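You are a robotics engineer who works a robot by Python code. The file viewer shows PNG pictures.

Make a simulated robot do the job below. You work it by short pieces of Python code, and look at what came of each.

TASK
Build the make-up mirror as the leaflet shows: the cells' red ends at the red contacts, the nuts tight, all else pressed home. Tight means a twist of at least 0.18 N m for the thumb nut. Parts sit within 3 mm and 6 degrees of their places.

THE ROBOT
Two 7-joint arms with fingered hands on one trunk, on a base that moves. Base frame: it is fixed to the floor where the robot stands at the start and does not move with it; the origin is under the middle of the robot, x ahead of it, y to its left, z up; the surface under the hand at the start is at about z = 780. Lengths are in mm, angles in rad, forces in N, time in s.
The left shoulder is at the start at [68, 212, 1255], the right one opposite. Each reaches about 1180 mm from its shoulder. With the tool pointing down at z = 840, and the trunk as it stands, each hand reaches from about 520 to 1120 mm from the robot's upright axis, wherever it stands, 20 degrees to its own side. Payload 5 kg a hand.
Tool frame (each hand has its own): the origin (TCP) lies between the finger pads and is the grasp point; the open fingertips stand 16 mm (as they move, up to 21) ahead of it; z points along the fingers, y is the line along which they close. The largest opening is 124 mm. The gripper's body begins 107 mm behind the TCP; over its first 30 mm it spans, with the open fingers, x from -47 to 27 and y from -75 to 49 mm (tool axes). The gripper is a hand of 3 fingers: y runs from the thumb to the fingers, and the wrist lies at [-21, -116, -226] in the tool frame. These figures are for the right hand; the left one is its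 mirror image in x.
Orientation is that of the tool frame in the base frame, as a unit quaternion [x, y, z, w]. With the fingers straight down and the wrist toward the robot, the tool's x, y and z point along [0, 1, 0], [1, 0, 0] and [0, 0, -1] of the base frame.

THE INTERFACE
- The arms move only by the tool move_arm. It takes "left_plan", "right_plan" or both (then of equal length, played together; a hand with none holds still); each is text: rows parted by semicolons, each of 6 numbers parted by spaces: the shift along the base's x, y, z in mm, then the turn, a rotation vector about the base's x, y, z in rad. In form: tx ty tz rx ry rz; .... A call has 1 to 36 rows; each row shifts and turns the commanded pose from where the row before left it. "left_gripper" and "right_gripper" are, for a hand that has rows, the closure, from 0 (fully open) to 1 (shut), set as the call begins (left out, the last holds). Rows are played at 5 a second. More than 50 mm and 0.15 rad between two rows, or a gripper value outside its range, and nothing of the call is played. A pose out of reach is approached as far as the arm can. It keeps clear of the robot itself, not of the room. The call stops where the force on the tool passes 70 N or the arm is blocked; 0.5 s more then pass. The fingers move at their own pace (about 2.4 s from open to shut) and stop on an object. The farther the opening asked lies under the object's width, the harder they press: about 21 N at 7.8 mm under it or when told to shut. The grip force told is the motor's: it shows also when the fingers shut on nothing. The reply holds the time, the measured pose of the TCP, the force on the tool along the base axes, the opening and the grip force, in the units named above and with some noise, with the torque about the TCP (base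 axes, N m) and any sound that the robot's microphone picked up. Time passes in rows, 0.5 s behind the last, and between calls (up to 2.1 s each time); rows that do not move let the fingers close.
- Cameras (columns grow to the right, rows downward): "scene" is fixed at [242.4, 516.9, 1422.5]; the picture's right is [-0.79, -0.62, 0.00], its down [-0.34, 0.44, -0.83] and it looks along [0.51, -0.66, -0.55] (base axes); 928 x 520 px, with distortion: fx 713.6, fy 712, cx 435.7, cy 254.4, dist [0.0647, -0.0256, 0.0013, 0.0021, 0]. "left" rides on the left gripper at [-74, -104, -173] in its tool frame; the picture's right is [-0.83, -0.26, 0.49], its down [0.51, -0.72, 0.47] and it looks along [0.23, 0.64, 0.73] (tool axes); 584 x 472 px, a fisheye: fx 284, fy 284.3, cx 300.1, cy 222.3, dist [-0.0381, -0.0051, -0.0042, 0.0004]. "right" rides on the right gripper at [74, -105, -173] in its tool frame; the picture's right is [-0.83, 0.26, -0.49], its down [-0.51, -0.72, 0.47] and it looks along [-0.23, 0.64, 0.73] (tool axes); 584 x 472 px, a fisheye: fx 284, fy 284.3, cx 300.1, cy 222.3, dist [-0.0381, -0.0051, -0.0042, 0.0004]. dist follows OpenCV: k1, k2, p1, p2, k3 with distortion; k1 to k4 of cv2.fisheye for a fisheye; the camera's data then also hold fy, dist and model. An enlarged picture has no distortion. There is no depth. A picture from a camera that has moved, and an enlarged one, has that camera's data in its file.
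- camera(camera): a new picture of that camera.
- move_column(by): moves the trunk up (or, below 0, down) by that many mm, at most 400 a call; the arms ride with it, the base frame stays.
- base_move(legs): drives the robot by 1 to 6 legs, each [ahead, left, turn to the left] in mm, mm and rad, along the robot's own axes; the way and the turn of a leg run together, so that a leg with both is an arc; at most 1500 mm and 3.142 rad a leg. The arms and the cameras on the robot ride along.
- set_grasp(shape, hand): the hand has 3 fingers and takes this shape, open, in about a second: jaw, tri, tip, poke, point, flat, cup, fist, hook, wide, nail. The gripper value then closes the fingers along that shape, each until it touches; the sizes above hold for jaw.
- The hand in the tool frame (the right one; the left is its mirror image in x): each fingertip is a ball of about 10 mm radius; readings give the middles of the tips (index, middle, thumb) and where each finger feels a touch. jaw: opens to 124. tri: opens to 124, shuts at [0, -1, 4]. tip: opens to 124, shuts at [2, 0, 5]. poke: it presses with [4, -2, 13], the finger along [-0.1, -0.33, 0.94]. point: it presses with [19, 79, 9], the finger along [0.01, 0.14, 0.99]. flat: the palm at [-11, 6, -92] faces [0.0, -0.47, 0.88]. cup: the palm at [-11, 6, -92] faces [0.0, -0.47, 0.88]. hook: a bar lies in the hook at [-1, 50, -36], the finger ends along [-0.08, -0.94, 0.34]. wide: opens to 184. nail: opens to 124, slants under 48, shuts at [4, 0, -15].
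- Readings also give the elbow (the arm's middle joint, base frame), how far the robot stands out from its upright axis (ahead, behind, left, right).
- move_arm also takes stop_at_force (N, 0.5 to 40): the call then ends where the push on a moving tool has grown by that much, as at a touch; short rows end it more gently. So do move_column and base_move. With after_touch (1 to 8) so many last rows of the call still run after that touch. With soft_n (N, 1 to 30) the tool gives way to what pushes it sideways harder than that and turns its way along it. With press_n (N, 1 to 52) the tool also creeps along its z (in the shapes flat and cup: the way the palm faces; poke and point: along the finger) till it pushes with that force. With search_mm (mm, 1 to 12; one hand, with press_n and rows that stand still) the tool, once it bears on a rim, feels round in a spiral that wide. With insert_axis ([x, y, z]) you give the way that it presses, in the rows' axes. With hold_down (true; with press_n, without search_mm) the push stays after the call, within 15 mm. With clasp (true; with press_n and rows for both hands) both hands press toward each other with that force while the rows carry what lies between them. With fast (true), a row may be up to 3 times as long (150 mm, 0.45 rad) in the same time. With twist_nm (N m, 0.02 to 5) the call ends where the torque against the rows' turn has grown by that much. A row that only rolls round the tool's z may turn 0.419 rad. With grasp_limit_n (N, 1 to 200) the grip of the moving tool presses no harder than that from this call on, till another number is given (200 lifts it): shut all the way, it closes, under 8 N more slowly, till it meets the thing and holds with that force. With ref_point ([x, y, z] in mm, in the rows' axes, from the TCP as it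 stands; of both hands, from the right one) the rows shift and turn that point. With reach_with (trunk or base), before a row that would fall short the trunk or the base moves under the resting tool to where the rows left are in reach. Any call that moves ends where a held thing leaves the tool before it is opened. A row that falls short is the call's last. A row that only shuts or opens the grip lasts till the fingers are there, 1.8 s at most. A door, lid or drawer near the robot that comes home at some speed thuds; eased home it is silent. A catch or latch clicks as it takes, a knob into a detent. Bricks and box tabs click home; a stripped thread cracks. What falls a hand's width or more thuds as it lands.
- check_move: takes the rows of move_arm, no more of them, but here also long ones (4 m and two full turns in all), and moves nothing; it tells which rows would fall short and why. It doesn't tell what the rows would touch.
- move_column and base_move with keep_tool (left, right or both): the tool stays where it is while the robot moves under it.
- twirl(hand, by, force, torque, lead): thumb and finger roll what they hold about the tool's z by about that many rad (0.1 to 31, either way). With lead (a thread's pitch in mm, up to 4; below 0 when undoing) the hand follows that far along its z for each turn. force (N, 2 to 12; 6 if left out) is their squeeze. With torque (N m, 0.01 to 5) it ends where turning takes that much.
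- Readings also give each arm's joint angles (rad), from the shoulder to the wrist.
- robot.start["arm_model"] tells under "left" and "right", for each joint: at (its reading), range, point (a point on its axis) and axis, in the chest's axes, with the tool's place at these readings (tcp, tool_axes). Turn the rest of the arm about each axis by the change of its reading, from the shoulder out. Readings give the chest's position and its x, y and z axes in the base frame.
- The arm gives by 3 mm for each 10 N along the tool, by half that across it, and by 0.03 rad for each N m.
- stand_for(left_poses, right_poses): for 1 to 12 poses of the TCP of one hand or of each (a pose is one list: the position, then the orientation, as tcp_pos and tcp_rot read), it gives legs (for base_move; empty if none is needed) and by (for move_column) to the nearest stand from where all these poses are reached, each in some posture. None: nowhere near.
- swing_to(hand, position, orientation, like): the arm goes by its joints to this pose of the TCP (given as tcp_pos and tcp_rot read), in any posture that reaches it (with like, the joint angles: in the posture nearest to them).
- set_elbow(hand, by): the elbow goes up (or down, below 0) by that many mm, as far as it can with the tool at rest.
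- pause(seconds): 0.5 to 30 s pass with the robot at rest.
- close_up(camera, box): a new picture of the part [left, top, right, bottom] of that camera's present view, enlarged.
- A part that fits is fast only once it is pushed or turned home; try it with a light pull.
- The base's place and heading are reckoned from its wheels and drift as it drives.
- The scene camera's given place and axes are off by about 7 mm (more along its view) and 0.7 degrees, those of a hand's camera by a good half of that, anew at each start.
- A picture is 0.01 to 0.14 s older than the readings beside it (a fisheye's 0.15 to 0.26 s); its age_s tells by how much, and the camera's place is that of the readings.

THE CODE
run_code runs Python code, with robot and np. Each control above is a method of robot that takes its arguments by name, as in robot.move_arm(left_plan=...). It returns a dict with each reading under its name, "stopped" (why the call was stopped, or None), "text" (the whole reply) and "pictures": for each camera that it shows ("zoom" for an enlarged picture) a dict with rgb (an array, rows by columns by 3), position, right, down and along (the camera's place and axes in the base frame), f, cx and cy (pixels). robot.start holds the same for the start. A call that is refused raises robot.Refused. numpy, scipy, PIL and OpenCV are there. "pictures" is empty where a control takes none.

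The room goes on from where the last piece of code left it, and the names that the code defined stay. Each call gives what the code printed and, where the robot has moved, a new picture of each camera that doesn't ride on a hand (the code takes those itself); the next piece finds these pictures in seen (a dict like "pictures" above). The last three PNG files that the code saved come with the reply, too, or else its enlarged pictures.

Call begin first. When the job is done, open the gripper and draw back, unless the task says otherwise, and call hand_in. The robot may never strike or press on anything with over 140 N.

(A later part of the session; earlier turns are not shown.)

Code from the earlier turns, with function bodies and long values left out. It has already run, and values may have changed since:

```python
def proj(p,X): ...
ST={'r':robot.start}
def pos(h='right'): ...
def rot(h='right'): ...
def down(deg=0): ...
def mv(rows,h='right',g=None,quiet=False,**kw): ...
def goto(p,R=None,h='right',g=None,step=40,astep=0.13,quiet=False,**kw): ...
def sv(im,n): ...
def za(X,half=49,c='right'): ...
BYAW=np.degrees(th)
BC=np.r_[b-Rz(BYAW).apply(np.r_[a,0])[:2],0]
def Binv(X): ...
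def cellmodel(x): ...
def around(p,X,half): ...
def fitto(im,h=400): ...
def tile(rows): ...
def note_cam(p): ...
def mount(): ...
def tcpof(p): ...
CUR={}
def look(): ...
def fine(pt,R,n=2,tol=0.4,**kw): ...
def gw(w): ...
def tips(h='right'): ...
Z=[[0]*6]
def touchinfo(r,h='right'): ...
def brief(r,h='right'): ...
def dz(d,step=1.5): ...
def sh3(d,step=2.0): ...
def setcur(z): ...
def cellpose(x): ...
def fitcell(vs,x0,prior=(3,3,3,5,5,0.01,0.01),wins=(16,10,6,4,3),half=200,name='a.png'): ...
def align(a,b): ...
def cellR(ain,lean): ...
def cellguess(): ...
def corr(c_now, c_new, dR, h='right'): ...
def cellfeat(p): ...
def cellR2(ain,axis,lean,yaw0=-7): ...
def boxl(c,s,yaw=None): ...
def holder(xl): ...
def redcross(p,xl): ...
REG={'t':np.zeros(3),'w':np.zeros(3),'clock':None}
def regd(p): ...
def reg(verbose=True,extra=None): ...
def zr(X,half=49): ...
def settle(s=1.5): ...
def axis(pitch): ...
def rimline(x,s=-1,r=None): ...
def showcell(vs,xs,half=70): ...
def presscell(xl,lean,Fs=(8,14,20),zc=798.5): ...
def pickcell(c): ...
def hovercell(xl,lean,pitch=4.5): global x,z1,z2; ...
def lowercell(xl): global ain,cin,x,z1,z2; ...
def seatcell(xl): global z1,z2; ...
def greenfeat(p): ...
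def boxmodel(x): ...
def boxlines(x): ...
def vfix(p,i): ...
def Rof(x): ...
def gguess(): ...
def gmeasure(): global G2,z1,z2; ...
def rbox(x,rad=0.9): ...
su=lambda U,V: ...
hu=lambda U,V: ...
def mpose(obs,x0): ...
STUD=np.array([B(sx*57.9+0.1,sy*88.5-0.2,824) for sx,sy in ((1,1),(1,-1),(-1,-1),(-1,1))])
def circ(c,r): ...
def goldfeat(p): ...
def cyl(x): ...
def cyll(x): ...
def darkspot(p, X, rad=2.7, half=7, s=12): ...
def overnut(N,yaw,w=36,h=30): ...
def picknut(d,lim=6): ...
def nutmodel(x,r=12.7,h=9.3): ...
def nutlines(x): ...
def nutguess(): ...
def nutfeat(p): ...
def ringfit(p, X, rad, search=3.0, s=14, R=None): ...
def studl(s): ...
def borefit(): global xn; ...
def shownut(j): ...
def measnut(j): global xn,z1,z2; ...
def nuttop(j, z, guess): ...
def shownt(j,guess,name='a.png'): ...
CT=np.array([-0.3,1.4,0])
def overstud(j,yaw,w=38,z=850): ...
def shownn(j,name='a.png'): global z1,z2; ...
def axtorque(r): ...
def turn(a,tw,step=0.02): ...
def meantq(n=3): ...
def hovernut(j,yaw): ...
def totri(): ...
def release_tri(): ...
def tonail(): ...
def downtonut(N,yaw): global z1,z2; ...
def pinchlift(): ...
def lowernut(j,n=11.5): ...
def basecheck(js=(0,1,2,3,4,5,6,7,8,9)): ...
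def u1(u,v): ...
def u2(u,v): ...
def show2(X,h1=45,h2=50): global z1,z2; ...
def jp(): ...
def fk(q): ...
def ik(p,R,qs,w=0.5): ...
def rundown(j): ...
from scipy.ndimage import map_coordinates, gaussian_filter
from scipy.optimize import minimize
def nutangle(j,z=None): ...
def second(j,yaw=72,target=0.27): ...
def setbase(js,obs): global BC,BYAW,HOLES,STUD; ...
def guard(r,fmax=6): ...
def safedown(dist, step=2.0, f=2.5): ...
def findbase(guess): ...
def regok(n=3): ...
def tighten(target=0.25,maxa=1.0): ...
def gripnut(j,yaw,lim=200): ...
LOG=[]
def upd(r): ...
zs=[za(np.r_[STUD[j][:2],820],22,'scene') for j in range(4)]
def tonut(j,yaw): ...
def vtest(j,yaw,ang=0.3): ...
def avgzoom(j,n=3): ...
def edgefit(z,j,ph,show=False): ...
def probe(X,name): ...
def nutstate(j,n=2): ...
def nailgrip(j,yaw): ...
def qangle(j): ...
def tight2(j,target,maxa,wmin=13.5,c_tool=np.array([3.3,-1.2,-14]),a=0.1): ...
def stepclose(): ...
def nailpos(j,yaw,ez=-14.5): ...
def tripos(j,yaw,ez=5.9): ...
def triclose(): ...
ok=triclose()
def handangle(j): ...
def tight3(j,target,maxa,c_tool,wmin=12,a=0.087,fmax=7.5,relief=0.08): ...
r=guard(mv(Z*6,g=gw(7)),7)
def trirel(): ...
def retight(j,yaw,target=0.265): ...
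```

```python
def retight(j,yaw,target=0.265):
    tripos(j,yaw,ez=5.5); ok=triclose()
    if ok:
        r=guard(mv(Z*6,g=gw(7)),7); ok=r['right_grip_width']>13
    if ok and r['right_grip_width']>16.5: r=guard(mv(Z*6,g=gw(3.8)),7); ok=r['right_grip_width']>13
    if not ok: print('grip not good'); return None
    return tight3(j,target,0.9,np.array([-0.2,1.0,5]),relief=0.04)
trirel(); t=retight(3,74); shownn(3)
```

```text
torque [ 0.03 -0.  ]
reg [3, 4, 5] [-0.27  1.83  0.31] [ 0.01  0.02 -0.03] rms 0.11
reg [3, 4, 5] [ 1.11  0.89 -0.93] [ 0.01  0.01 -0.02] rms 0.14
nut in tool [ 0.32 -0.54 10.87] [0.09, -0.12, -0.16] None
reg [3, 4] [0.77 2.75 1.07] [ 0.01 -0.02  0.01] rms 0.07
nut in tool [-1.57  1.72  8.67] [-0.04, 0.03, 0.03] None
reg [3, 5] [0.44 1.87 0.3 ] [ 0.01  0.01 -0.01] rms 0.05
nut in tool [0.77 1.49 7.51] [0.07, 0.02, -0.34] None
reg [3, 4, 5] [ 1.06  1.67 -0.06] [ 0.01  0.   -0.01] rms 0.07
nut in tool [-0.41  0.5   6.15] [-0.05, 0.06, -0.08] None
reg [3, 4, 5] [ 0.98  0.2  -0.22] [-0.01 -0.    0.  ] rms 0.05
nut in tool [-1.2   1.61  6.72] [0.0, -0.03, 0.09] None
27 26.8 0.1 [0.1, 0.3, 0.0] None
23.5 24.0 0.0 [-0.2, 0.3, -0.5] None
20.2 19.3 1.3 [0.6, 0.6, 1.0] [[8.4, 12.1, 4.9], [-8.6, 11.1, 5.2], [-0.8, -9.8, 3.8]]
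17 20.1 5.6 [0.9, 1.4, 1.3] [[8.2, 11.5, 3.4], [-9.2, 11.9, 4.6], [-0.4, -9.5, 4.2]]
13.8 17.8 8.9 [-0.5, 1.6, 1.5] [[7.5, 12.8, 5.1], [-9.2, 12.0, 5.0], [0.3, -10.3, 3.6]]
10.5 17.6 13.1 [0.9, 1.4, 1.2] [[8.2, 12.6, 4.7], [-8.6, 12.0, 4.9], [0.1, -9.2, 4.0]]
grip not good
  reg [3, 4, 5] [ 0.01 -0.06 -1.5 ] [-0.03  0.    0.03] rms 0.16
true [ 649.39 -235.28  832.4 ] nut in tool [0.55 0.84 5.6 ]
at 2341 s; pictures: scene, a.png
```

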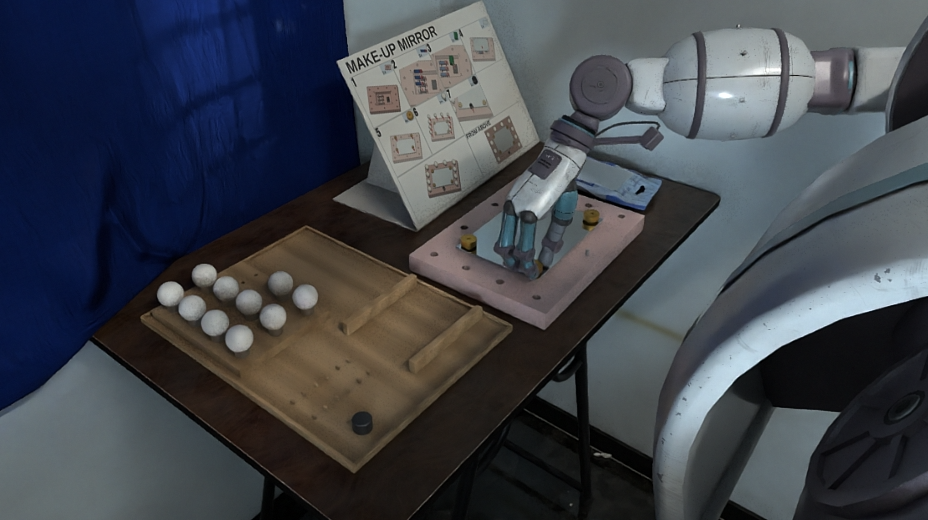

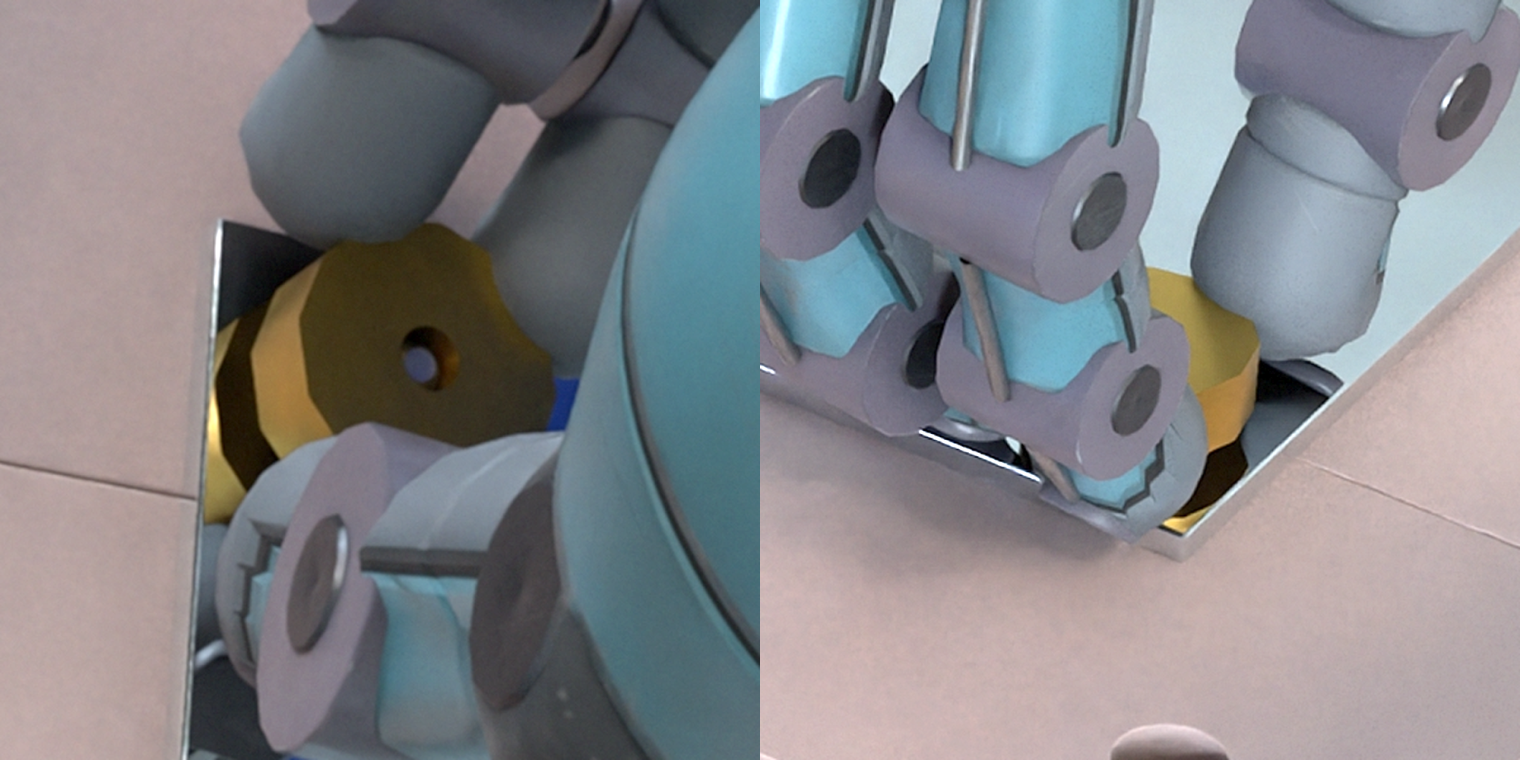

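```python
def squeeze():
    for w in (7,3.8):
        r=guard(mv(Z*6,g=gw(w)),7)
        if r['right_grip_width']<13: return False
    return r['right_grip_force']>17
if squeeze(): t=tight3(3,0.265,0.9,np.array([-0.2,1.0,5]),relief=0.04)
shownn(3)
```

```text
t=2342.4 [ 650.5 -236.9  830.8] rv [-0.1  0.4 73.9] F [1.5, 1.1, 0.9] M [0.0, 0.01, 0.01] w 17.8 gf 14.7 touch [[8.3, 13.2, 5.0], [-9.6, 12.2, 5.1], [0.5, -10.3, 3.4]]
t=2344.0 [ 650.5 -236.9  830.8] rv [-0.1  0.4 73.9] F [0.5, 0.0, 1.8] M [0.03, -0.02, 0.01] w 17.7 gf 14.8 touch [[8.2, 13.1, 4.7], [-9.4, 11.8, 4.8], [0.0, -10.0, 4.0]]
  reg [3, 4] [ 0.17 -0.05 -1.74] [-0.02 -0.    0.03] rms 0.16
true [ 649.5  -235.34  832.11] nut in tool [0.68 0.86 5.31]
at 2344 s; pictures: scene, a.png
```

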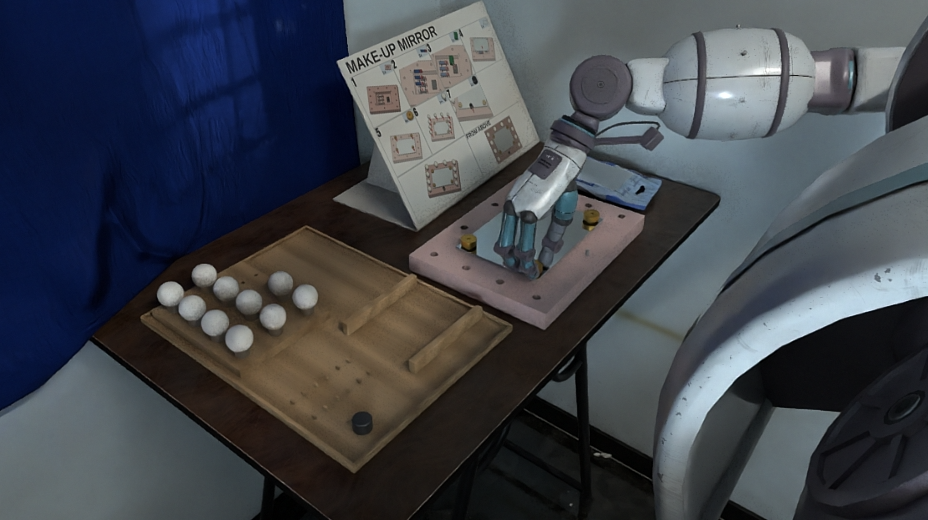

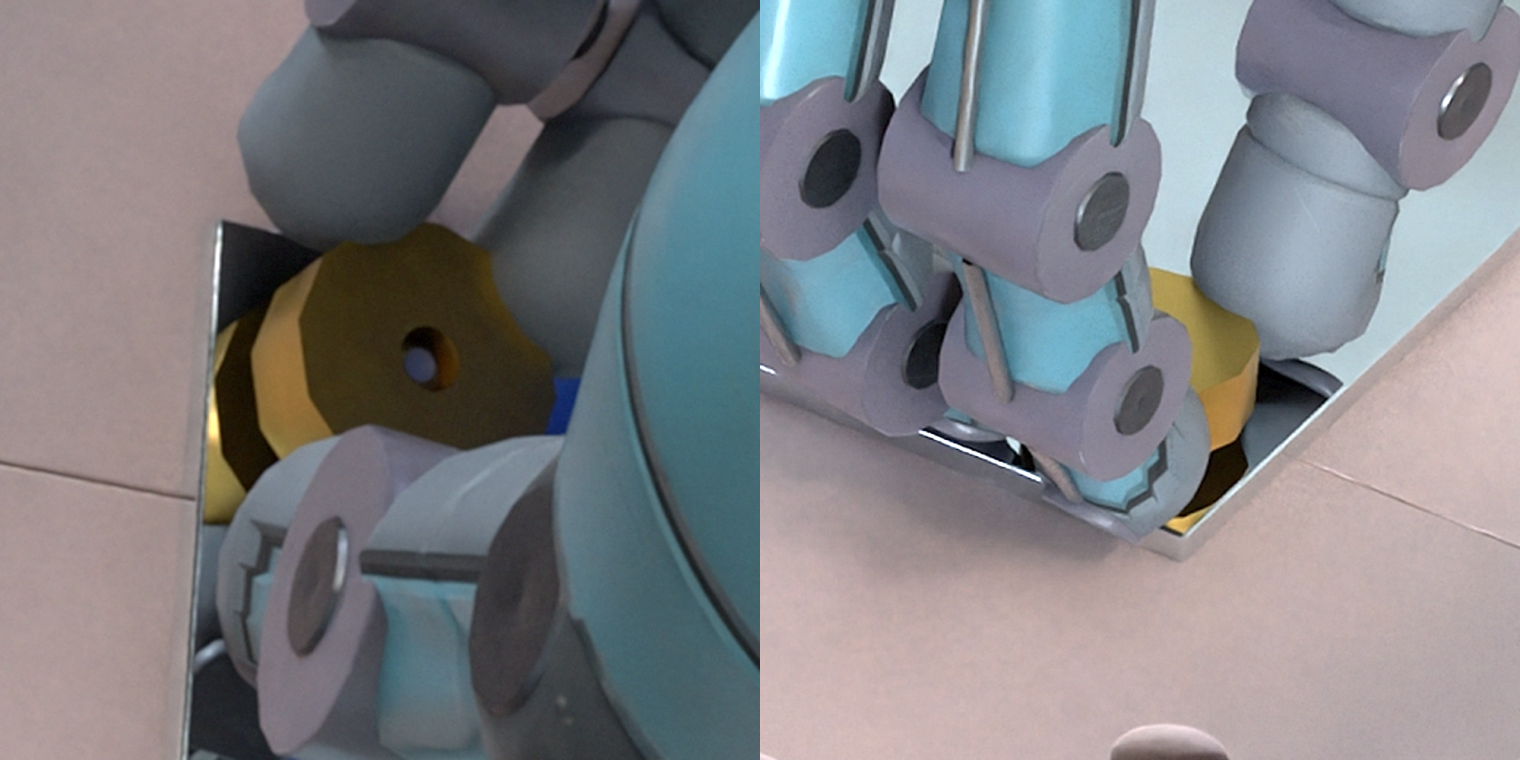

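```python
t=tight3(3,0.255,0.3,np.array([0.3,1.0,5]),relief=0.04); brief(ST['r'])
sv(np.zeros((4,4,3),np.uint8),'a.png')
```

```text
hand 0 nut 0.0 (27.2) torque 0.037 Ftool [-0.3  0.5 -0.8] 17.7 15.0 [12.2, -12.2, 0.6]
hand 5 nut 1.5 (25.7) torque 0.060 Ftool [ 0.8  3.2 -2.7] 17.3 21.1 [12.2, -12.2, -0.4]
hand 10 nut 2.5 (24.6) torque 0.098 Ftool [ 3.2  2.8 -3.4] 16.8 20.9 [12.4, -13.0, 1.7]
hand 15 nut 1.3 (25.8) torque 0.126 Ftool [ 2.7  3.2 -2.6] 17.1 21.0 [11.5, -13.0, 0.8]
hand 20 nut 1.4 (25.7) torque 0.101 Ftool [ 2.5  3.3 -1.9] 17.4 20.7 [12.4, -13.6, -1.2]
t=2362.1 [ 647.7 -235.9  832. ] rv [ 0.3  0.3 53.9] F [-0.6, 3.8, 1.8] M [0.05, 0.01, 0.1] w 17.4 gf 20.7 touch [[8.2, 11.5, 3.9], [-7.9, 14.7, 4.1], [-1.1, -8.4, 3.4]]
at 2362 s; pictures: scene
```

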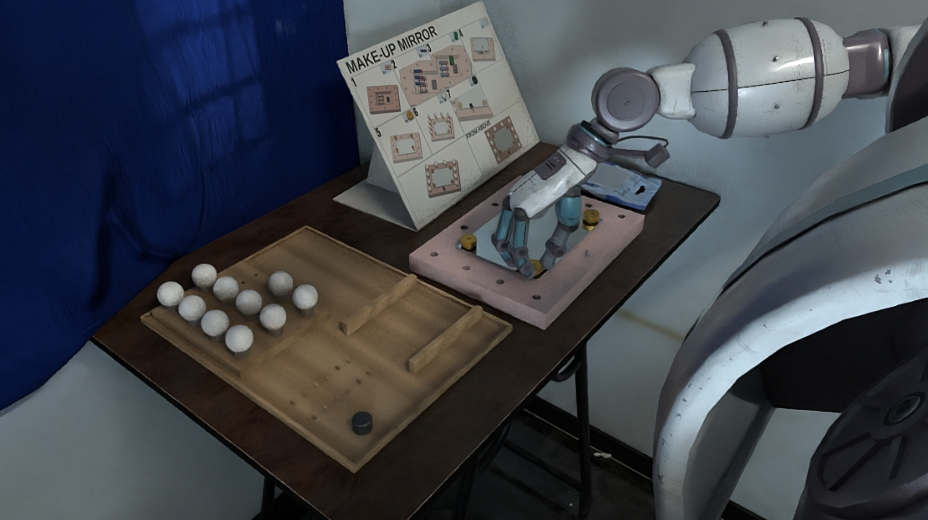

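```python
trirel(); totri()
tripos(3,70,ez=6.6); ok=triclose()
if ST['r']['right_grip_width']>13: squeeze()
if ST['r']['right_grip_width']>13: t=tight3(3,0.26,0.55,np.array([-0.2,1.0,5]),relief=0.04)
shownn(3)
```

```text
torque [-0.02  0.03]
[[12.3, 28.7, 5.3], [-12.1, 29.0, 4.8], [-0.1, -29.5, 4.0]]
reg [3, 5] [1.02 0.72 0.24] [ 0.02  0.   -0.04] rms 0.14
reg [3, 4, 5] [1.24 1.63 0.96] [ 0.01 -0.03  0.  ] rms 0.11
nut in tool [1.27 1.45 8.18] [0.22, 0.16, -0.16] None
reg [3, 4, 5] [ 0.5   1.25 -0.74] [-0.01 -0.    0.03] rms 0.07
nut in tool [-1.09  1.71  7.54] [0.04, -0.13, -0.19] None
reg [3, 4] [ 0.86  1.37 -0.35] [-0.01 -0.02  0.03] rms 0.12
nut in tool [-0.04  2.03  6.03] [0.22, 0.08, 0.09] None
27 27.9 0.1 [0.7, 0.2, 0.0] None
23.5 24.3 0.1 [-0.3, 0.6, 0.1] [None, [-10.3, 12.8, 5.2], None]
20.2 20.3 4.4 [1.4, 2.2, 0.2] [[7.6, 12.5, 5.7], [-10.0, 13.0, 4.6], [-1.5, -8.8, 4.4]]
17 19.2 5.3 [2.2, 2.7, 0.6] [[8.6, 12.3, 4.8], [-10.1, 13.2, 4.5], [-1.0, -9.8, 4.1]]
13.8 19.1 14.6 [0.6, 3.9, -0.3] [[8.7, 12.1, 5.2], [-9.6, 13.3, 5.8], [-1.9, -9.1, 4.9]]
10.5 18.9 21.4 [0.3, 2.6, 1.4] [[7.7, 12.2, 6.3], [-10.2, 13.2, 6.1], [-2.1, -9.0, 6.0]]
t=2402.9 [ 647.5 -236.7  832.4] rv [-0.2 -0.2 69.9] F [-1.0, 2.6, 2.0] M [-0.02, 0.04, 0.02] w 18.0 gf 20.5 touch [[7.7, 13.1, 6.2], [-10.1, 13.3, 5.7], [-1.8, -9.2, 6.1]]
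t=2404.3 [ 647.5 -236.7  832.4] rv [-0.2 -0.2 69.9] F [0.5, 3.2, 1.6] M [-0.01, 0.01, 0.03] w 18.0 gf 20.5 touch [[8.0, 12.5, 6.7], [-9.7, 13.9, 5.2], [-2.2, -8.8, 6.2]]
hand 0 nut 0.0 (27.2) torque -0.011 Ftool [ 0.9  2.5 -1.6] 18.7 20.2 [11.6, -11.2, -0.1]
hand 5 nut 1.1 (26.1) torque 0.056 Ftool [ 3.8  2.7 -0.3] 18.3 21.1 [11.0, -13.2, -0.8]
hand 10 nut -4.6 (1.8) torque 0.056 Ftool [ 0.   2.2 -5.5] 16.0 21.2 [10.7, -12.8, 0.3]
hand 15 nut 5.0 (22.2) torque 0.085 Ftool [ 0.5  1.7 -8. ] 16.0 20.8 [10.7, -12.8, -1.5]
  reg [3, 4, 7] [1.71 0.72 1.07] [ 0.01 -0.03 -0.01] rms 0.11
true [ 648.86 -233.99  837.86] nut in tool [-0.33 -0.16 11.06]
at 2418 s; pictures: scene, a.png
```

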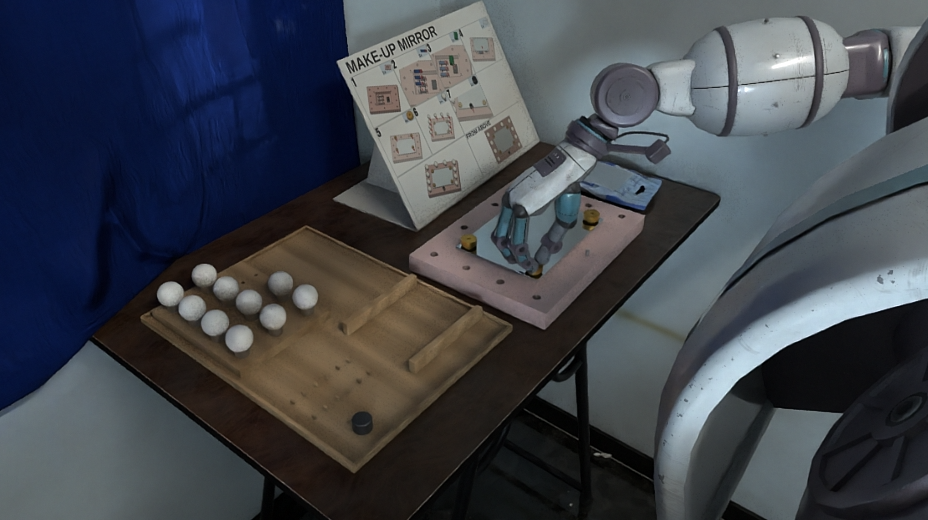

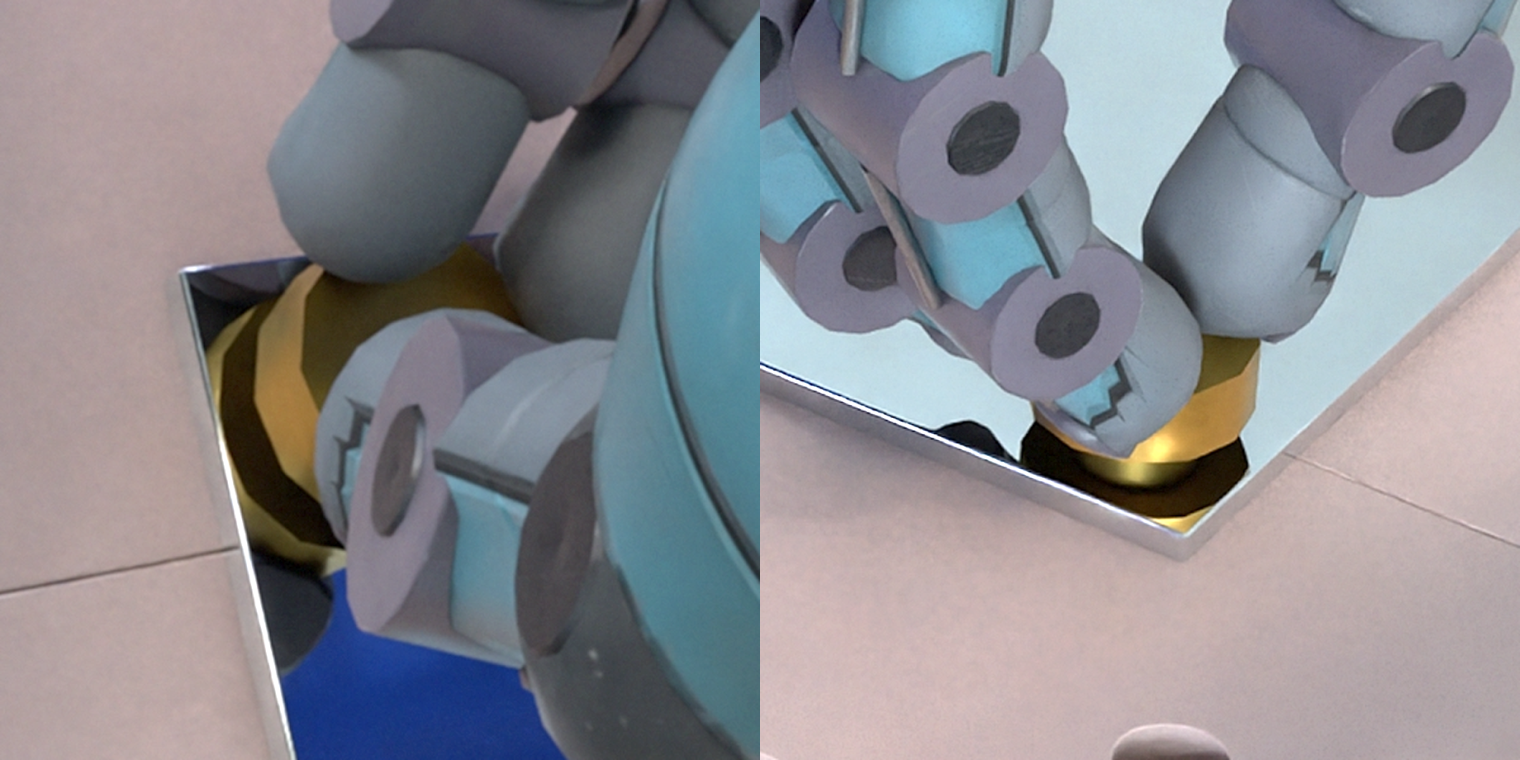

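```python
trirel(); goto(pos()+[60,60,60],down(55),quiet=True); settle(1.5)
findbase(np.r_[BC[:2],BYAW]); print('now'); res=[nutstate(j,3) for j in range(4)]
print('t=1766')
for j in range(4):
    z=dict(zs[j]); z['f64']=z['rgb'].astype(float); edgefit(z,j,nutangle(j,z))
sv(np.zeros((4,4,3),np.uint8),'a.png')
```

```text
torque [-0.    0.02]
holes [0, 1, 2, 4, 5, 6, 7, 8, 9]
base [ 707.09 -322.73    0.  ] 0.0904400548774294 moved [ 2.1 -2.2] 1.25 res 0.48
now
nut 0 angle 17.8 R 12.76 [-0.29  0.47] 5.96
0 c [-0.18  0.32] ph 17.8 R 12.75 top 12.834 gap 3.840 [167, 56, 30] med 0.11
nut 1 angle 27.1 R 12.76 [-0.48  0.3 ] 4.99
1 c [-0.39  0.14] ph 27.0 R 12.75 top 12.855 gap 3.862 [160, 28, 56] med 0.1
nut 2 angle 1.3 R 12.75 [-0.13 -0.02] 5.61
2 c [-0.02 -0.24] ph 1.2 R 12.75 top 12.816 gap 3.829 [166, 41, 44] med 0.11
nut 3 angle 26.0 R 12.75 [0.05 0.19] 5.18
3 c [0.13 0.03] ph 26.1 R 12.74 top 12.833 gap 3.831 [163, 28, 14] med 0.11
t=1766
nut 0 angle 16.9 R 12.77 [-0.13  0.95] 5.68
0 c [-0.05  0.86] ph 16.7 R 12.76 top 12.881 gap 3.895 [163, 42, 31] med 0.11
nut 1 angle 26.6 R 12.77 [-0.35  0.91] 5.56
1 c [-0.24  0.7 ] ph 26.6 R 12.76 top 12.823 gap 3.861 [158, 28, 56] med 0.1
nut 2 angle 0.2 R 12.75 [0.01 0.53] 5.69
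2 c [0.12 0.31] ph 30.0 R 12.74 top 12.811 gap 3.825 [162, 28, 46] med 0.11
nut 3 angle 2.7 R 12.75 [0.16 0.72] 5.29
3 c [0.25 0.57] ph 2.4 R 12.74 top 12.843 gap 3.843 [162, 28, 22] med 0.12
at 2428 s; pictures: scene
```

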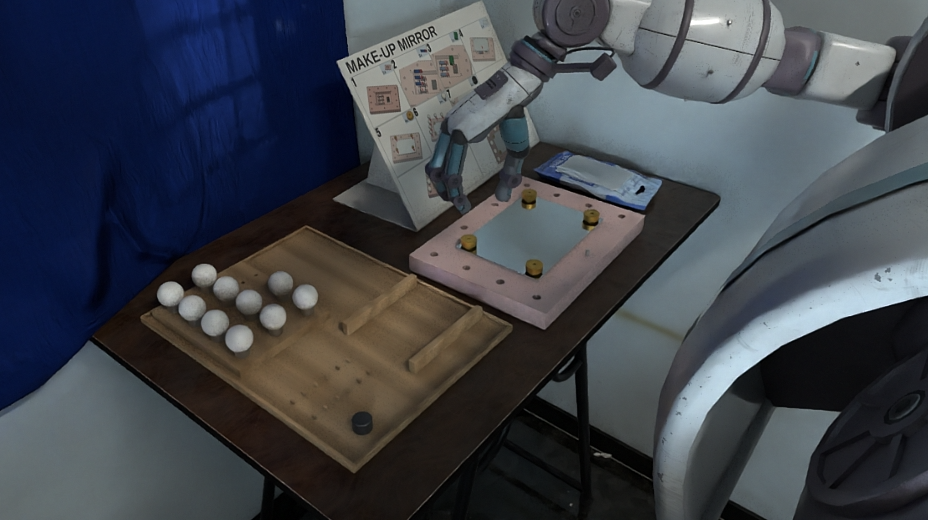

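```python
def fastclose():
    for k in range(3):
        r=guard(mv(Z*9,g=gw(8)),7)
        if 13<r['right_grip_width']<17.2 and r['right_grip_force']>17: return True
        if r['right_grip_width']<=13: mv(Z*6,g=gw(36)); return False
        r=guard(mv(Z*5,g=gw(4)),7)
        if 13<r['right_grip_width']<17.2 and r['right_grip_force']>17: return True
        mv(Z*7,g=gw(36),quiet=True)
    return False
tripos(1,70,ez=5.3)
if fastclose(): t=tight3(1,0.265,0.9,np.array([-0.2,1.0,5]),relief=0.06)
shownn(1)
```

```text
reg [1, 2, 3, 7, 8, 9] [-0.37  1.22  0.38] [ 0.05  0.02 -0.01] rms 0.20
reg [1, 2, 3, 4, 7, 8, 9] [-0.52  0.84  0.35] [ 0.03  0.   -0.1 ] rms 0.25
nut in tool [1.16 1.98 9.06] [0.03, -0.19, -0.02] None
reg [3, 7, 8, 9] [-0.8   1.64  1.37] [0.04 0.02 0.  ] rms 0.13
nut in tool [0.46 1.08 7.48] [0.04, 0.04, 0.19] None
reg [0, 3, 4, 7, 8, 9] [-0.41  2.42  0.96] [ 0.02  0.   -0.1 ] rms 0.21
nut in tool [0.06 1.75 6.63] [-0.04, -0.11, -0.23] None
reg [1, 2, 4, 7, 8, 9] [-0.43  2.1   1.96] [ 0.02 -0.01 -0.06] rms 0.16
nut in tool [0.28 1.23 5.69] [0.16, 0.39, 0.62] [[18.2, 30.0, 16.8], None, None]
t=2446.5 [ 765.5 -413.3  832.2] rv [-0.3  0.2 70.1] F [0.4, 0.9, 1.9] M [-0.05, 0.02, -0.02] w 9.4 gf 4.4 touch [[7.8, 10.0, 5.7], [-9.2, 10.7, 7.7], [0.3, -9.6, 3.7]]
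t=2449.2 [ 764.9 -414.5  831.9] rv [-0.3  0.2 70.1] F [-0.5, -0.4, -0.7] M [-0.02, -0.03, -0.01] w 37.1 gf 0.0 touch None
  reg [3, 4, 7, 8, 9] [-0.47  2.36  2.6 ] [ 0.04 -0.   -0.03] rms 0.11
true [ 764.83 -412.13  832.5 ] nut in tool [-0.09  0.92  5.69]
at 2449 s; pictures: scene, a.png
```

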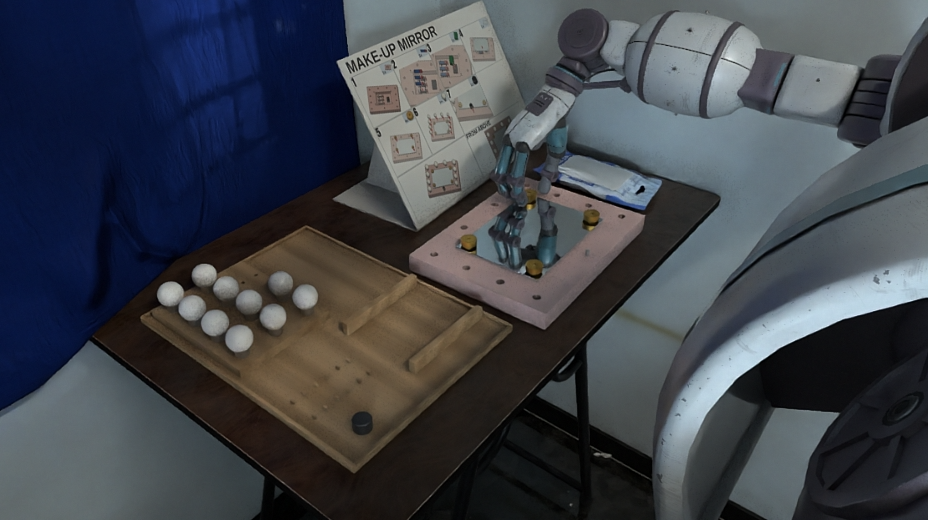

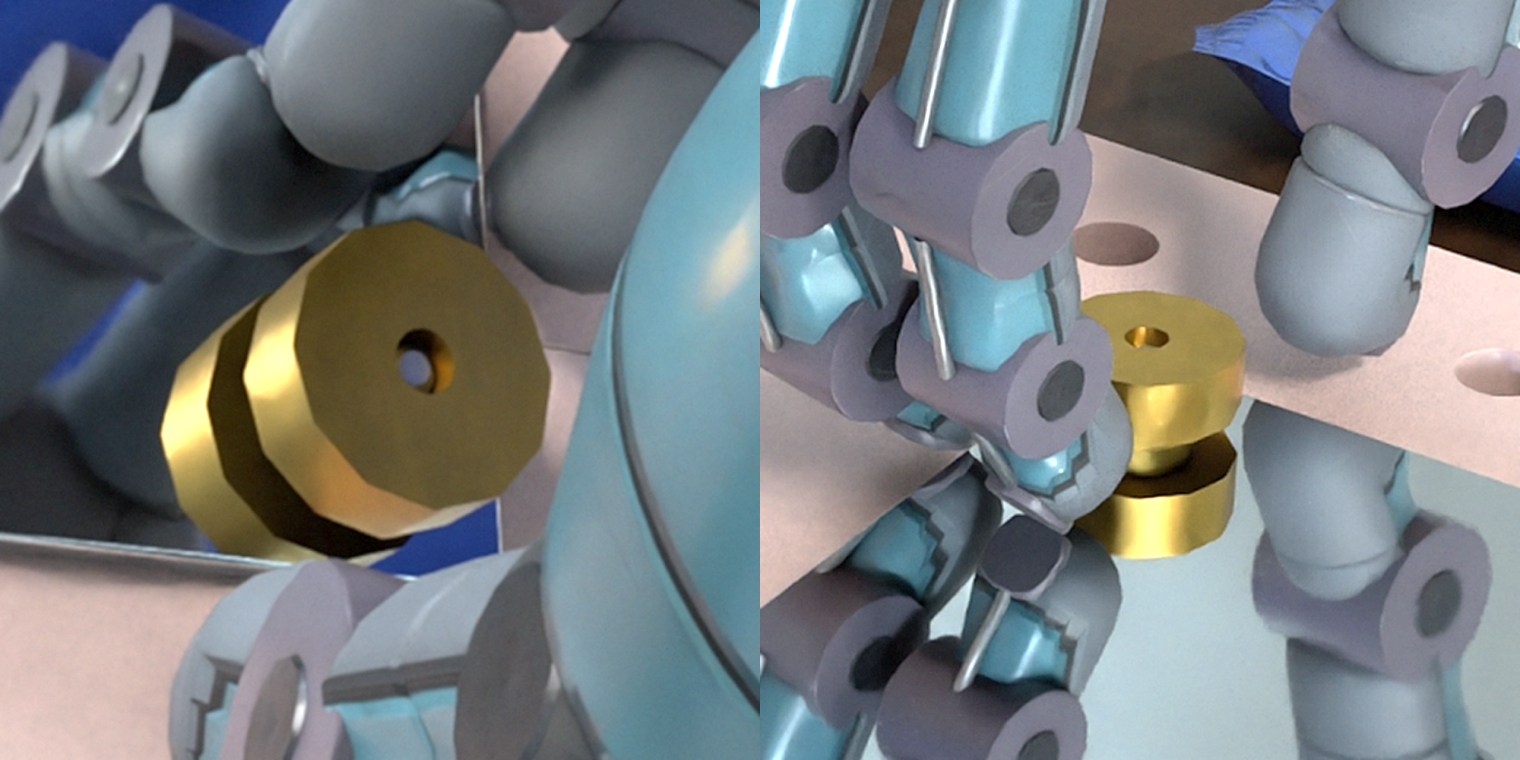

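```python
print(qangle(1)); ok=triclose()
if ST['r']['right_grip_width']>13: squeeze()
if ST['r']['right_grip_width']>13: t=tight3(1,0.265,0.7,np.array([-0.2,1.0,5]),relief=0.04,fmax=6)
else: mv(Z*6,g=gw(36))
shownn(1)
```

```text
3.4483007369407517
27 28.3 0.1 [0.0, 0.0, 0.2] None
23.5 24.9 0.1 [0.6, 0.0, -0.3] None
20.2 18.8 1.5 [1.1, 0.4, 1.0] [[5.7, 12.2, 4.9], [-5.9, 13.6, 4.7], [0.3, -9.8, 3.8]]
17 18.5 3.5 [1.6, -0.2, 0.0] [[5.7, 11.9, 5.9], [-5.7, 12.7, 4.8], [-0.8, -10.1, 2.5]]
13.8 17.4 8.6 [0.7, 0.7, -0.3] [[6.5, 12.4, 4.8], [-6.8, 11.6, 5.0], [-0.1, -9.9, 1.9]]
10.5 16.2 14.7 [0.2, -0.4, 0.0] [[6.6, 11.0, 3.8], [-7.1, 12.1, 5.7], [0.1, -8.6, 2.3]]
t=2460.3 [ 766.2 -413.6  831.5] rv [-0.2  0.2 70.1] F [0.4, -0.3, 0.2] M [0.02, -0.01, 0.0] w 15.2 gf 20.9 touch [[7.0, 10.4, 5.4], [-7.4, 12.0, 4.9], [-0.5, -9.5, 2.5]]
t=2461.7 [ 766.2 -413.6  831.5] rv [-0.3  0.3 70.1] F [-0.4, 0.0, 0.2] M [0.03, -0.04, 0.0] w 15.2 gf 20.7 touch [[7.0, 11.6, 5.3], [-7.7, 11.7, 5.3], [0.5, -9.7, 3.3]]
hand 0 nut 0.0 (1.9) torque 0.009 Ftool [-0.6 -0.2  0.1] 15.2 21.1 [11.4, -12.5, 0.1]
hand 5 nut 1.5 (0.5) torque 0.011 Ftool [-1.2 -1.2 -2.9] 12.7 20.7 [12.9, -11.8, 0.2]
hand 10 nut 4.1 (27.8) torque 0.147 Ftool [ 2.8  0.7 -1.9] 11.4 20.0 [12.9, -11.5, 0.2]
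  reg [0, 1, 2, 4, 7, 8, 9] [-0.39  2.13  0.2 ] [ 0.01  0.01 -0.04] rms 0.17
true [ 764.85 -412.44  832.44] nut in tool [0.28 1.16 5.63]
at 2472 s; pictures: scene, a.png
```

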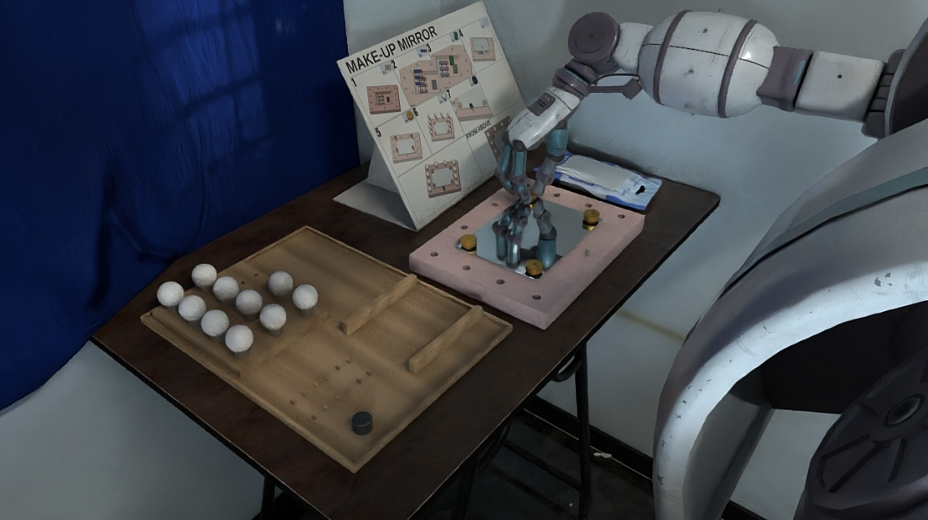

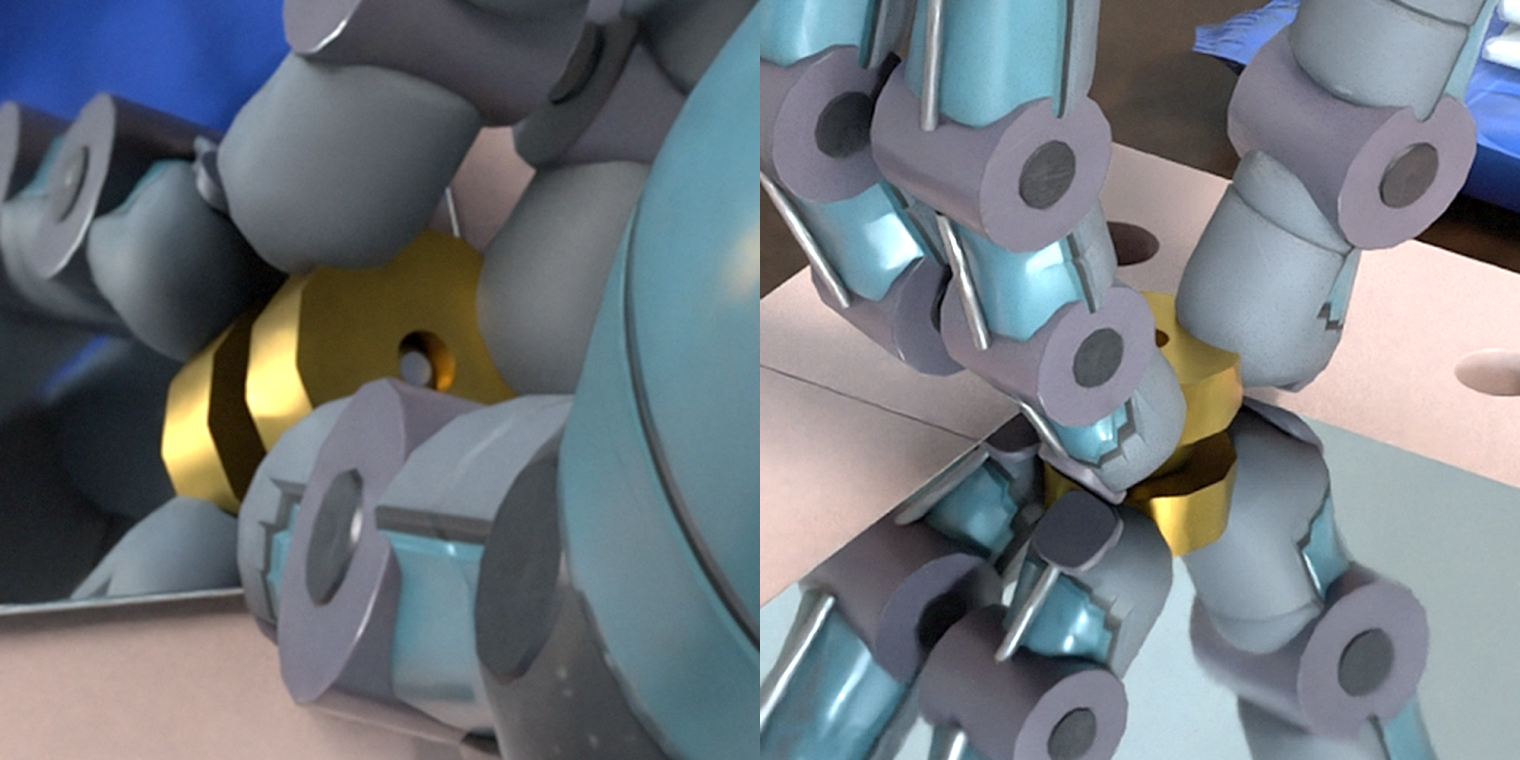

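```python
trirel(); goto(pos()+[-30,0,30],down(55),quiet=True); settle(1.5); x,_=nutstate(1,3); print(LOG)
sv(np.zeros((4,4,3),np.uint8),'a.png')
```

```text
torque [0.01 0.01]
nut 1 angle 0.2 R 12.77 [-0.51  0.31] 5.98
1 c [-0.38  0.12] ph 0.4 R 12.75 top 12.842 gap 3.853 [162, 28, 56] med 0.1
[]
at 2481 s; pictures: scene
```

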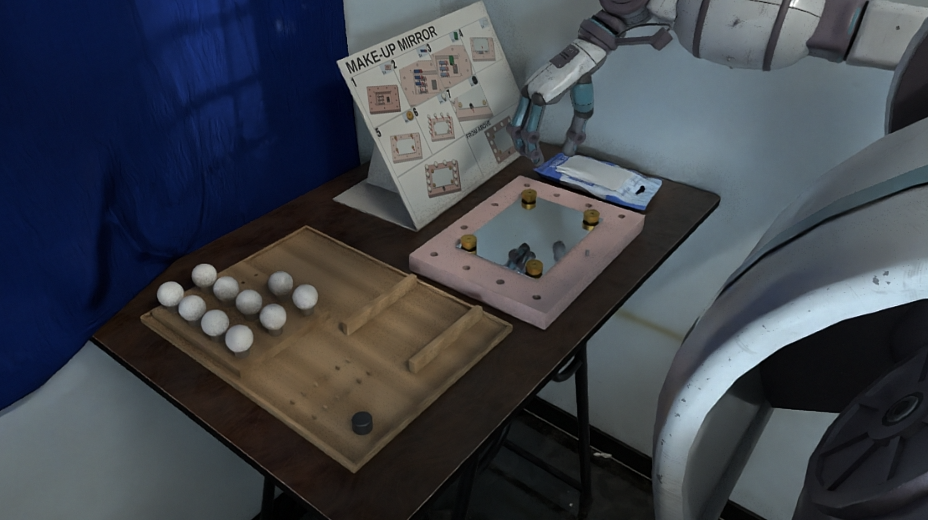

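```python
tonail(); nailpos(1,48,ez=-14.8); print(qangle(1))
if stepclose(): t=tight3(1,0.24,0.9,np.array([3.5,-1.2,-14]),wmin=14.5,a=0.06,fmax=10.5,relief=0.0)
shownn(1)
```

```text
[[3.8, 28.6, -14.5], [-13.1, -3.5, -56.3], [2.1, -28.7, -15.8]]
reg [0, 2, 3, 8, 9] [-0.4   1.93  1.  ] [ 0.01 -0.03 -0.01] rms 0.13
t=2497.1 [ 771.1 -417.2  813.3] rv [ 0.2  0.2 48.1] F [-0.7, 0.2, -0.1] M [-0.01, 0.03, 0.02] w 36.6 gf 0.0 touch None
reg [0, 1, 2, 4, 8, 9] [0.29 2.28 0.98] [ 0.01 -0.01  0.01] rms 0.12
nut in tool [  6.34  -0.82 -11.41]
reg [0, 1, 2, 3, 4, 8, 9] [0.75 2.01 0.59] [-0.01 -0.01 -0.04] rms 0.10
nut in tool [  3.69  -0.68 -12.75]
reg [2, 3, 4, 8, 9] [0.74 1.66 1.14] [-0.   -0.03 -0.04] rms 0.10
nut in tool [  2.7   -0.92 -13.74]
0.2770555409239748
27 26.8 0.1 None
23.5 23.8 0.9 [None, None, [2.3, -12.3, -16.4]]
20 22.1 4.1 [[2.4, 12.8, -14.5], None, [2.8, -12.3, -16.4]]
16.5 20.4 10.1 [[3.1, 12.3, -15.0], None, [2.9, -11.9, -16.1]]
13 19.2 17.1 [[3.8, 12.6, -14.2], None, [3.6, -12.3, -17.0]]
9.5 19.5 21.2 [[3.3, 12.9, -15.5], None, [3.0, -11.9, -17.0]]
hand 0 nut 0.0 (29.7) torque 0.013 Ftool [ 0.2 -1.5 -0. ] 19.5 21.1 [6.0, -12.7, 2.6]
hand 3 nut 0.2 (29.5) torque 0.099 Ftool [ 3.5 -0.5  0. ] 18.9 21.1 [4.8, -12.7, 2.6]
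hand 7 nut 0.7 (29.0) torque 0.141 Ftool [ 5.6 -1.8  0.5] 19.2 21.1 [4.8, -12.7, 2.6]
hand 10 nut 1.2 (28.5) torque 0.132 Ftool [6.4 1.2 0. ] 18.5 21.2 [5.2, -12.7, 3.7]
hand 14 nut 0.6 (29.1) torque 0.141 Ftool [ 8.6 -2.6 -0.2] 18.8 20.7 [4.7, -12.7, 3.7]
hand 17 nut 3.6 (26.0) torque 0.153 Ftool [ 9.9  0.8 -0.4] 19.1 21.4 [4.7, -12.7, 2.9]
hand 21 nut 1.8 (27.8) torque 0.125 Ftool [ 9.8 -1.  -0.6] 18.7 20.8 [6.1, -12.7, 2.9]
hand 24 nut 3.6 (26.1) torque 0.161 Ftool [ 7.   0.1 -0.3] 18.7 21.1 [6.1, -12.7, 3.1]
hand 28 nut 6.0 (23.6) torque 0.160 Ftool [ 6.6 -0.8  0.2] 18.7 20.9 [6.1, -12.7, 3.1]
hand 31 nut 9.7 (20.0) torque 0.159 Ftool [ 7.1  1.6 -0.2] 18.7 21.1 [6.1, -12.7, 3.7]
hand 34 nut 10.3 (19.4) torque 0.083 Ftool [ 2.3 -2.9 -0.1] 18.6 20.7 [6.3, -12.7, 4.2]
hand 38 nut 10.3 (19.4) torque 0.107 Ftool [ 3.9 -3.3 -0. ] 18.7 21.3 [5.7, -12.7, 4.2]
hand 41 nut 10.5 (19.1) torque 0.142 Ftool [ 2.6  0.8 -0.1] 18.6 21.3 [6.3, -12.7, 3.0]
hand 45 nut 11.8 (17.8) torque 0.178 Ftool [4.  0.3 0.4] 17.9 21.3 [5.4, -12.7, 3.0]
hand 48 nut 14.3 (15.3) torque 0.175 Ftool [ 1.6 -3.1  0.1] 17.8 21.0 [5.4, -12.7, 3.4]
hand 52 nut 17.9 (11.8) torque 0.171 Ftool [ 1.7 -2.7 -0.1] 18.1 20.6 [5.4, -12.7, 3.5]
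  reg [0, 1, 4, 5, 8] [0.27 0.08 0.24] [ 0.01 -0.01 -0.  ] rms 0.15
true [ 766.07 -415.18  811.98] nut in tool [  3.74  -0.92 -14.84]
at 2572 s; pictures: scene, a.png
```

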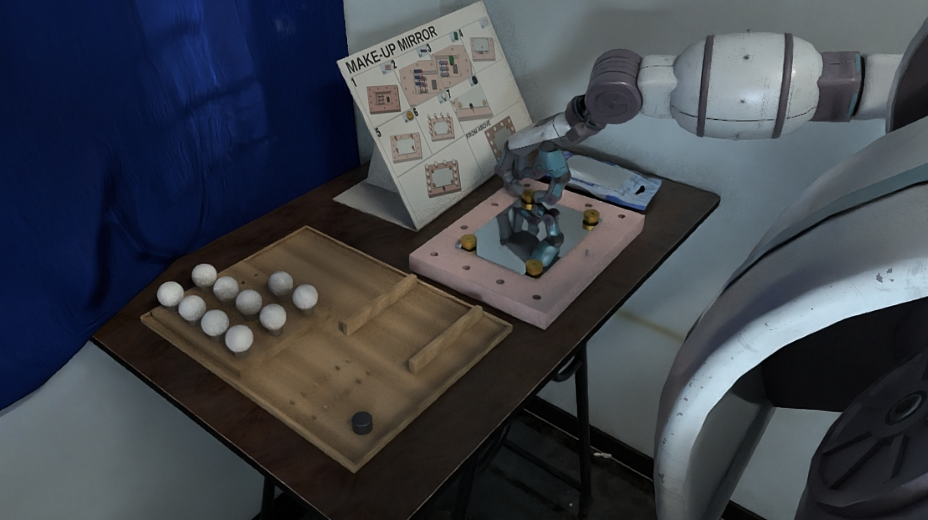

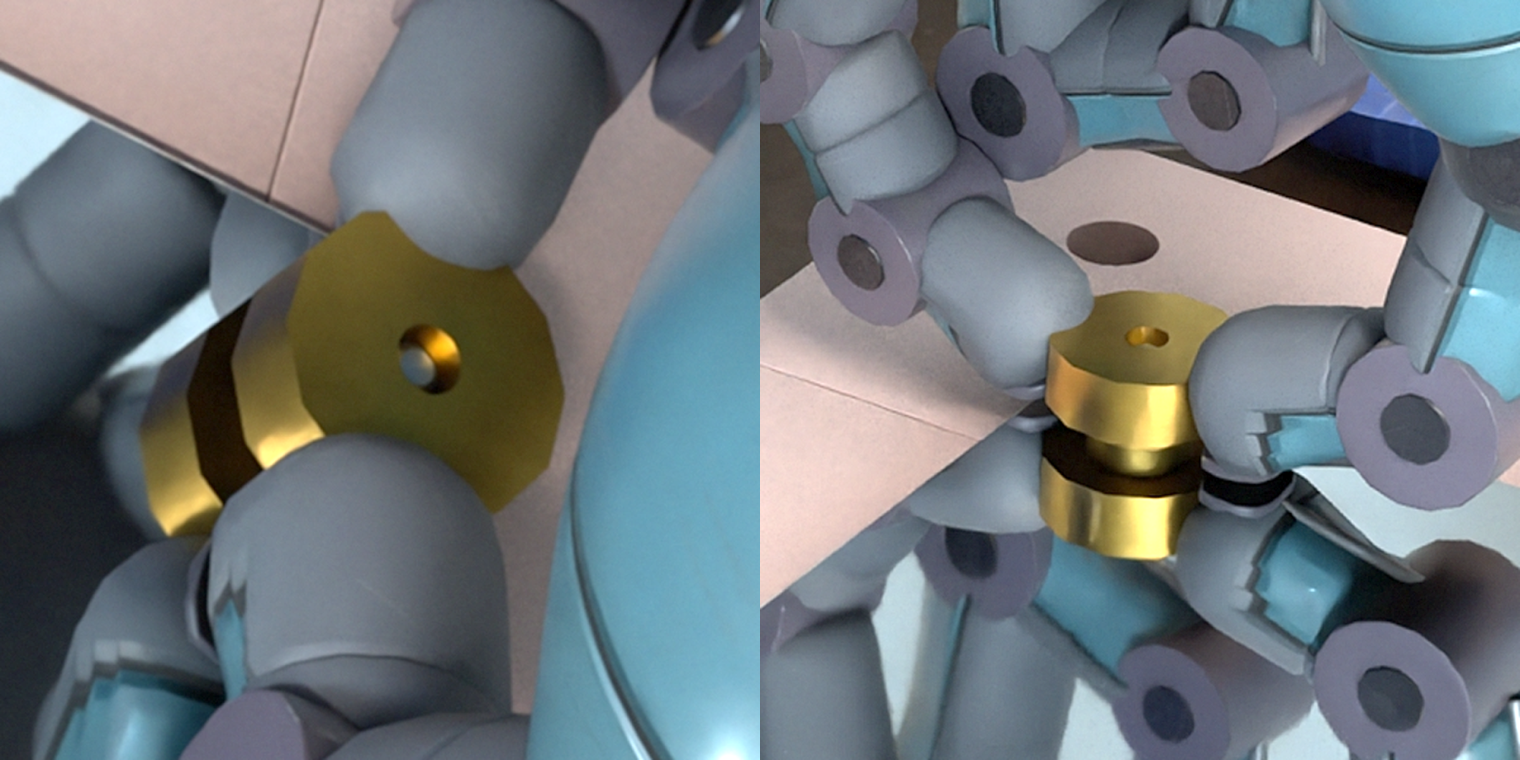

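```python
jp(); t=tight3(1,0.255,0.55,np.array([3.6,-1.0,-14]),wmin=14.5,a=0.07,fmax=9.5,relief=0.0); jp(); brief(ST['r'])
sv(np.zeros((4,4,3),np.uint8),'a.png')
```

```text
[0.565, 1.246, -0.311, 1.799, 0.916, -0.862, 0.492] [219.6, -532.7, 1096.5]
hand 0 nut 0.0 (11.8) torque 0.185 Ftool [ 1.2 -3.  -0.2] 18.1 21.5 [5.4, -12.7, 3.5]
hand 4 nut 3.6 (8.2) torque 0.184 Ftool [ 3.1 -0.8 -0.4] 18.2 21.0 [5.4, -12.7, 3.5]
hand 8 nut 7.8 (4.0) torque 0.195 Ftool [ 4.4 -0.6  0.1] 18.1 20.9 [5.4, -12.7, 3.5]
hand 12 nut 7.9 (4.0) torque 0.214 Ftool [ 3.  -0.4 -0. ] 18.0 20.7 [6.0, -12.7, 2.6]
hand 16 nut 13.5 (28.3) torque 0.218 Ftool [ 2.5 -3.   0.1] 18.0 21.1 [6.0, -12.7, 3.7]
hand 20 nut 16.2 (25.7) torque 0.222 Ftool [ 0.5 -0.1 -1.3] 17.9 21.1 [6.0, -12.7, 3.7]
hand 24 nut 20.6 (21.2) torque 0.233 Ftool [-0.6  0.4 -0.2] 18.0 21.3 [6.0, -12.7, 3.7]
hand 28 nut 25.7 (16.1) torque 0.264 Ftool [ 3.7 -1.2  0.3] 18.2 21.2 [5.2, -12.7, 4.8]
[0.59, 1.131, -0.283, 1.871, 0.567, -1.208, 1.033] [231.6, -512.2, 1048.5]
t=2601.8 [ 764.9 -415.4  811. ] rv [ -0.1  -0.4 -31.1] F [0.8, 4.6, -0.2] M [-0.06, 0.04, 0.28] w 18.2 gf 21.2 touch [[3.7, 11.3, -14.8], None, [6.6, -12.4, -16.1]]
at 2602 s; pictures: scene
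```

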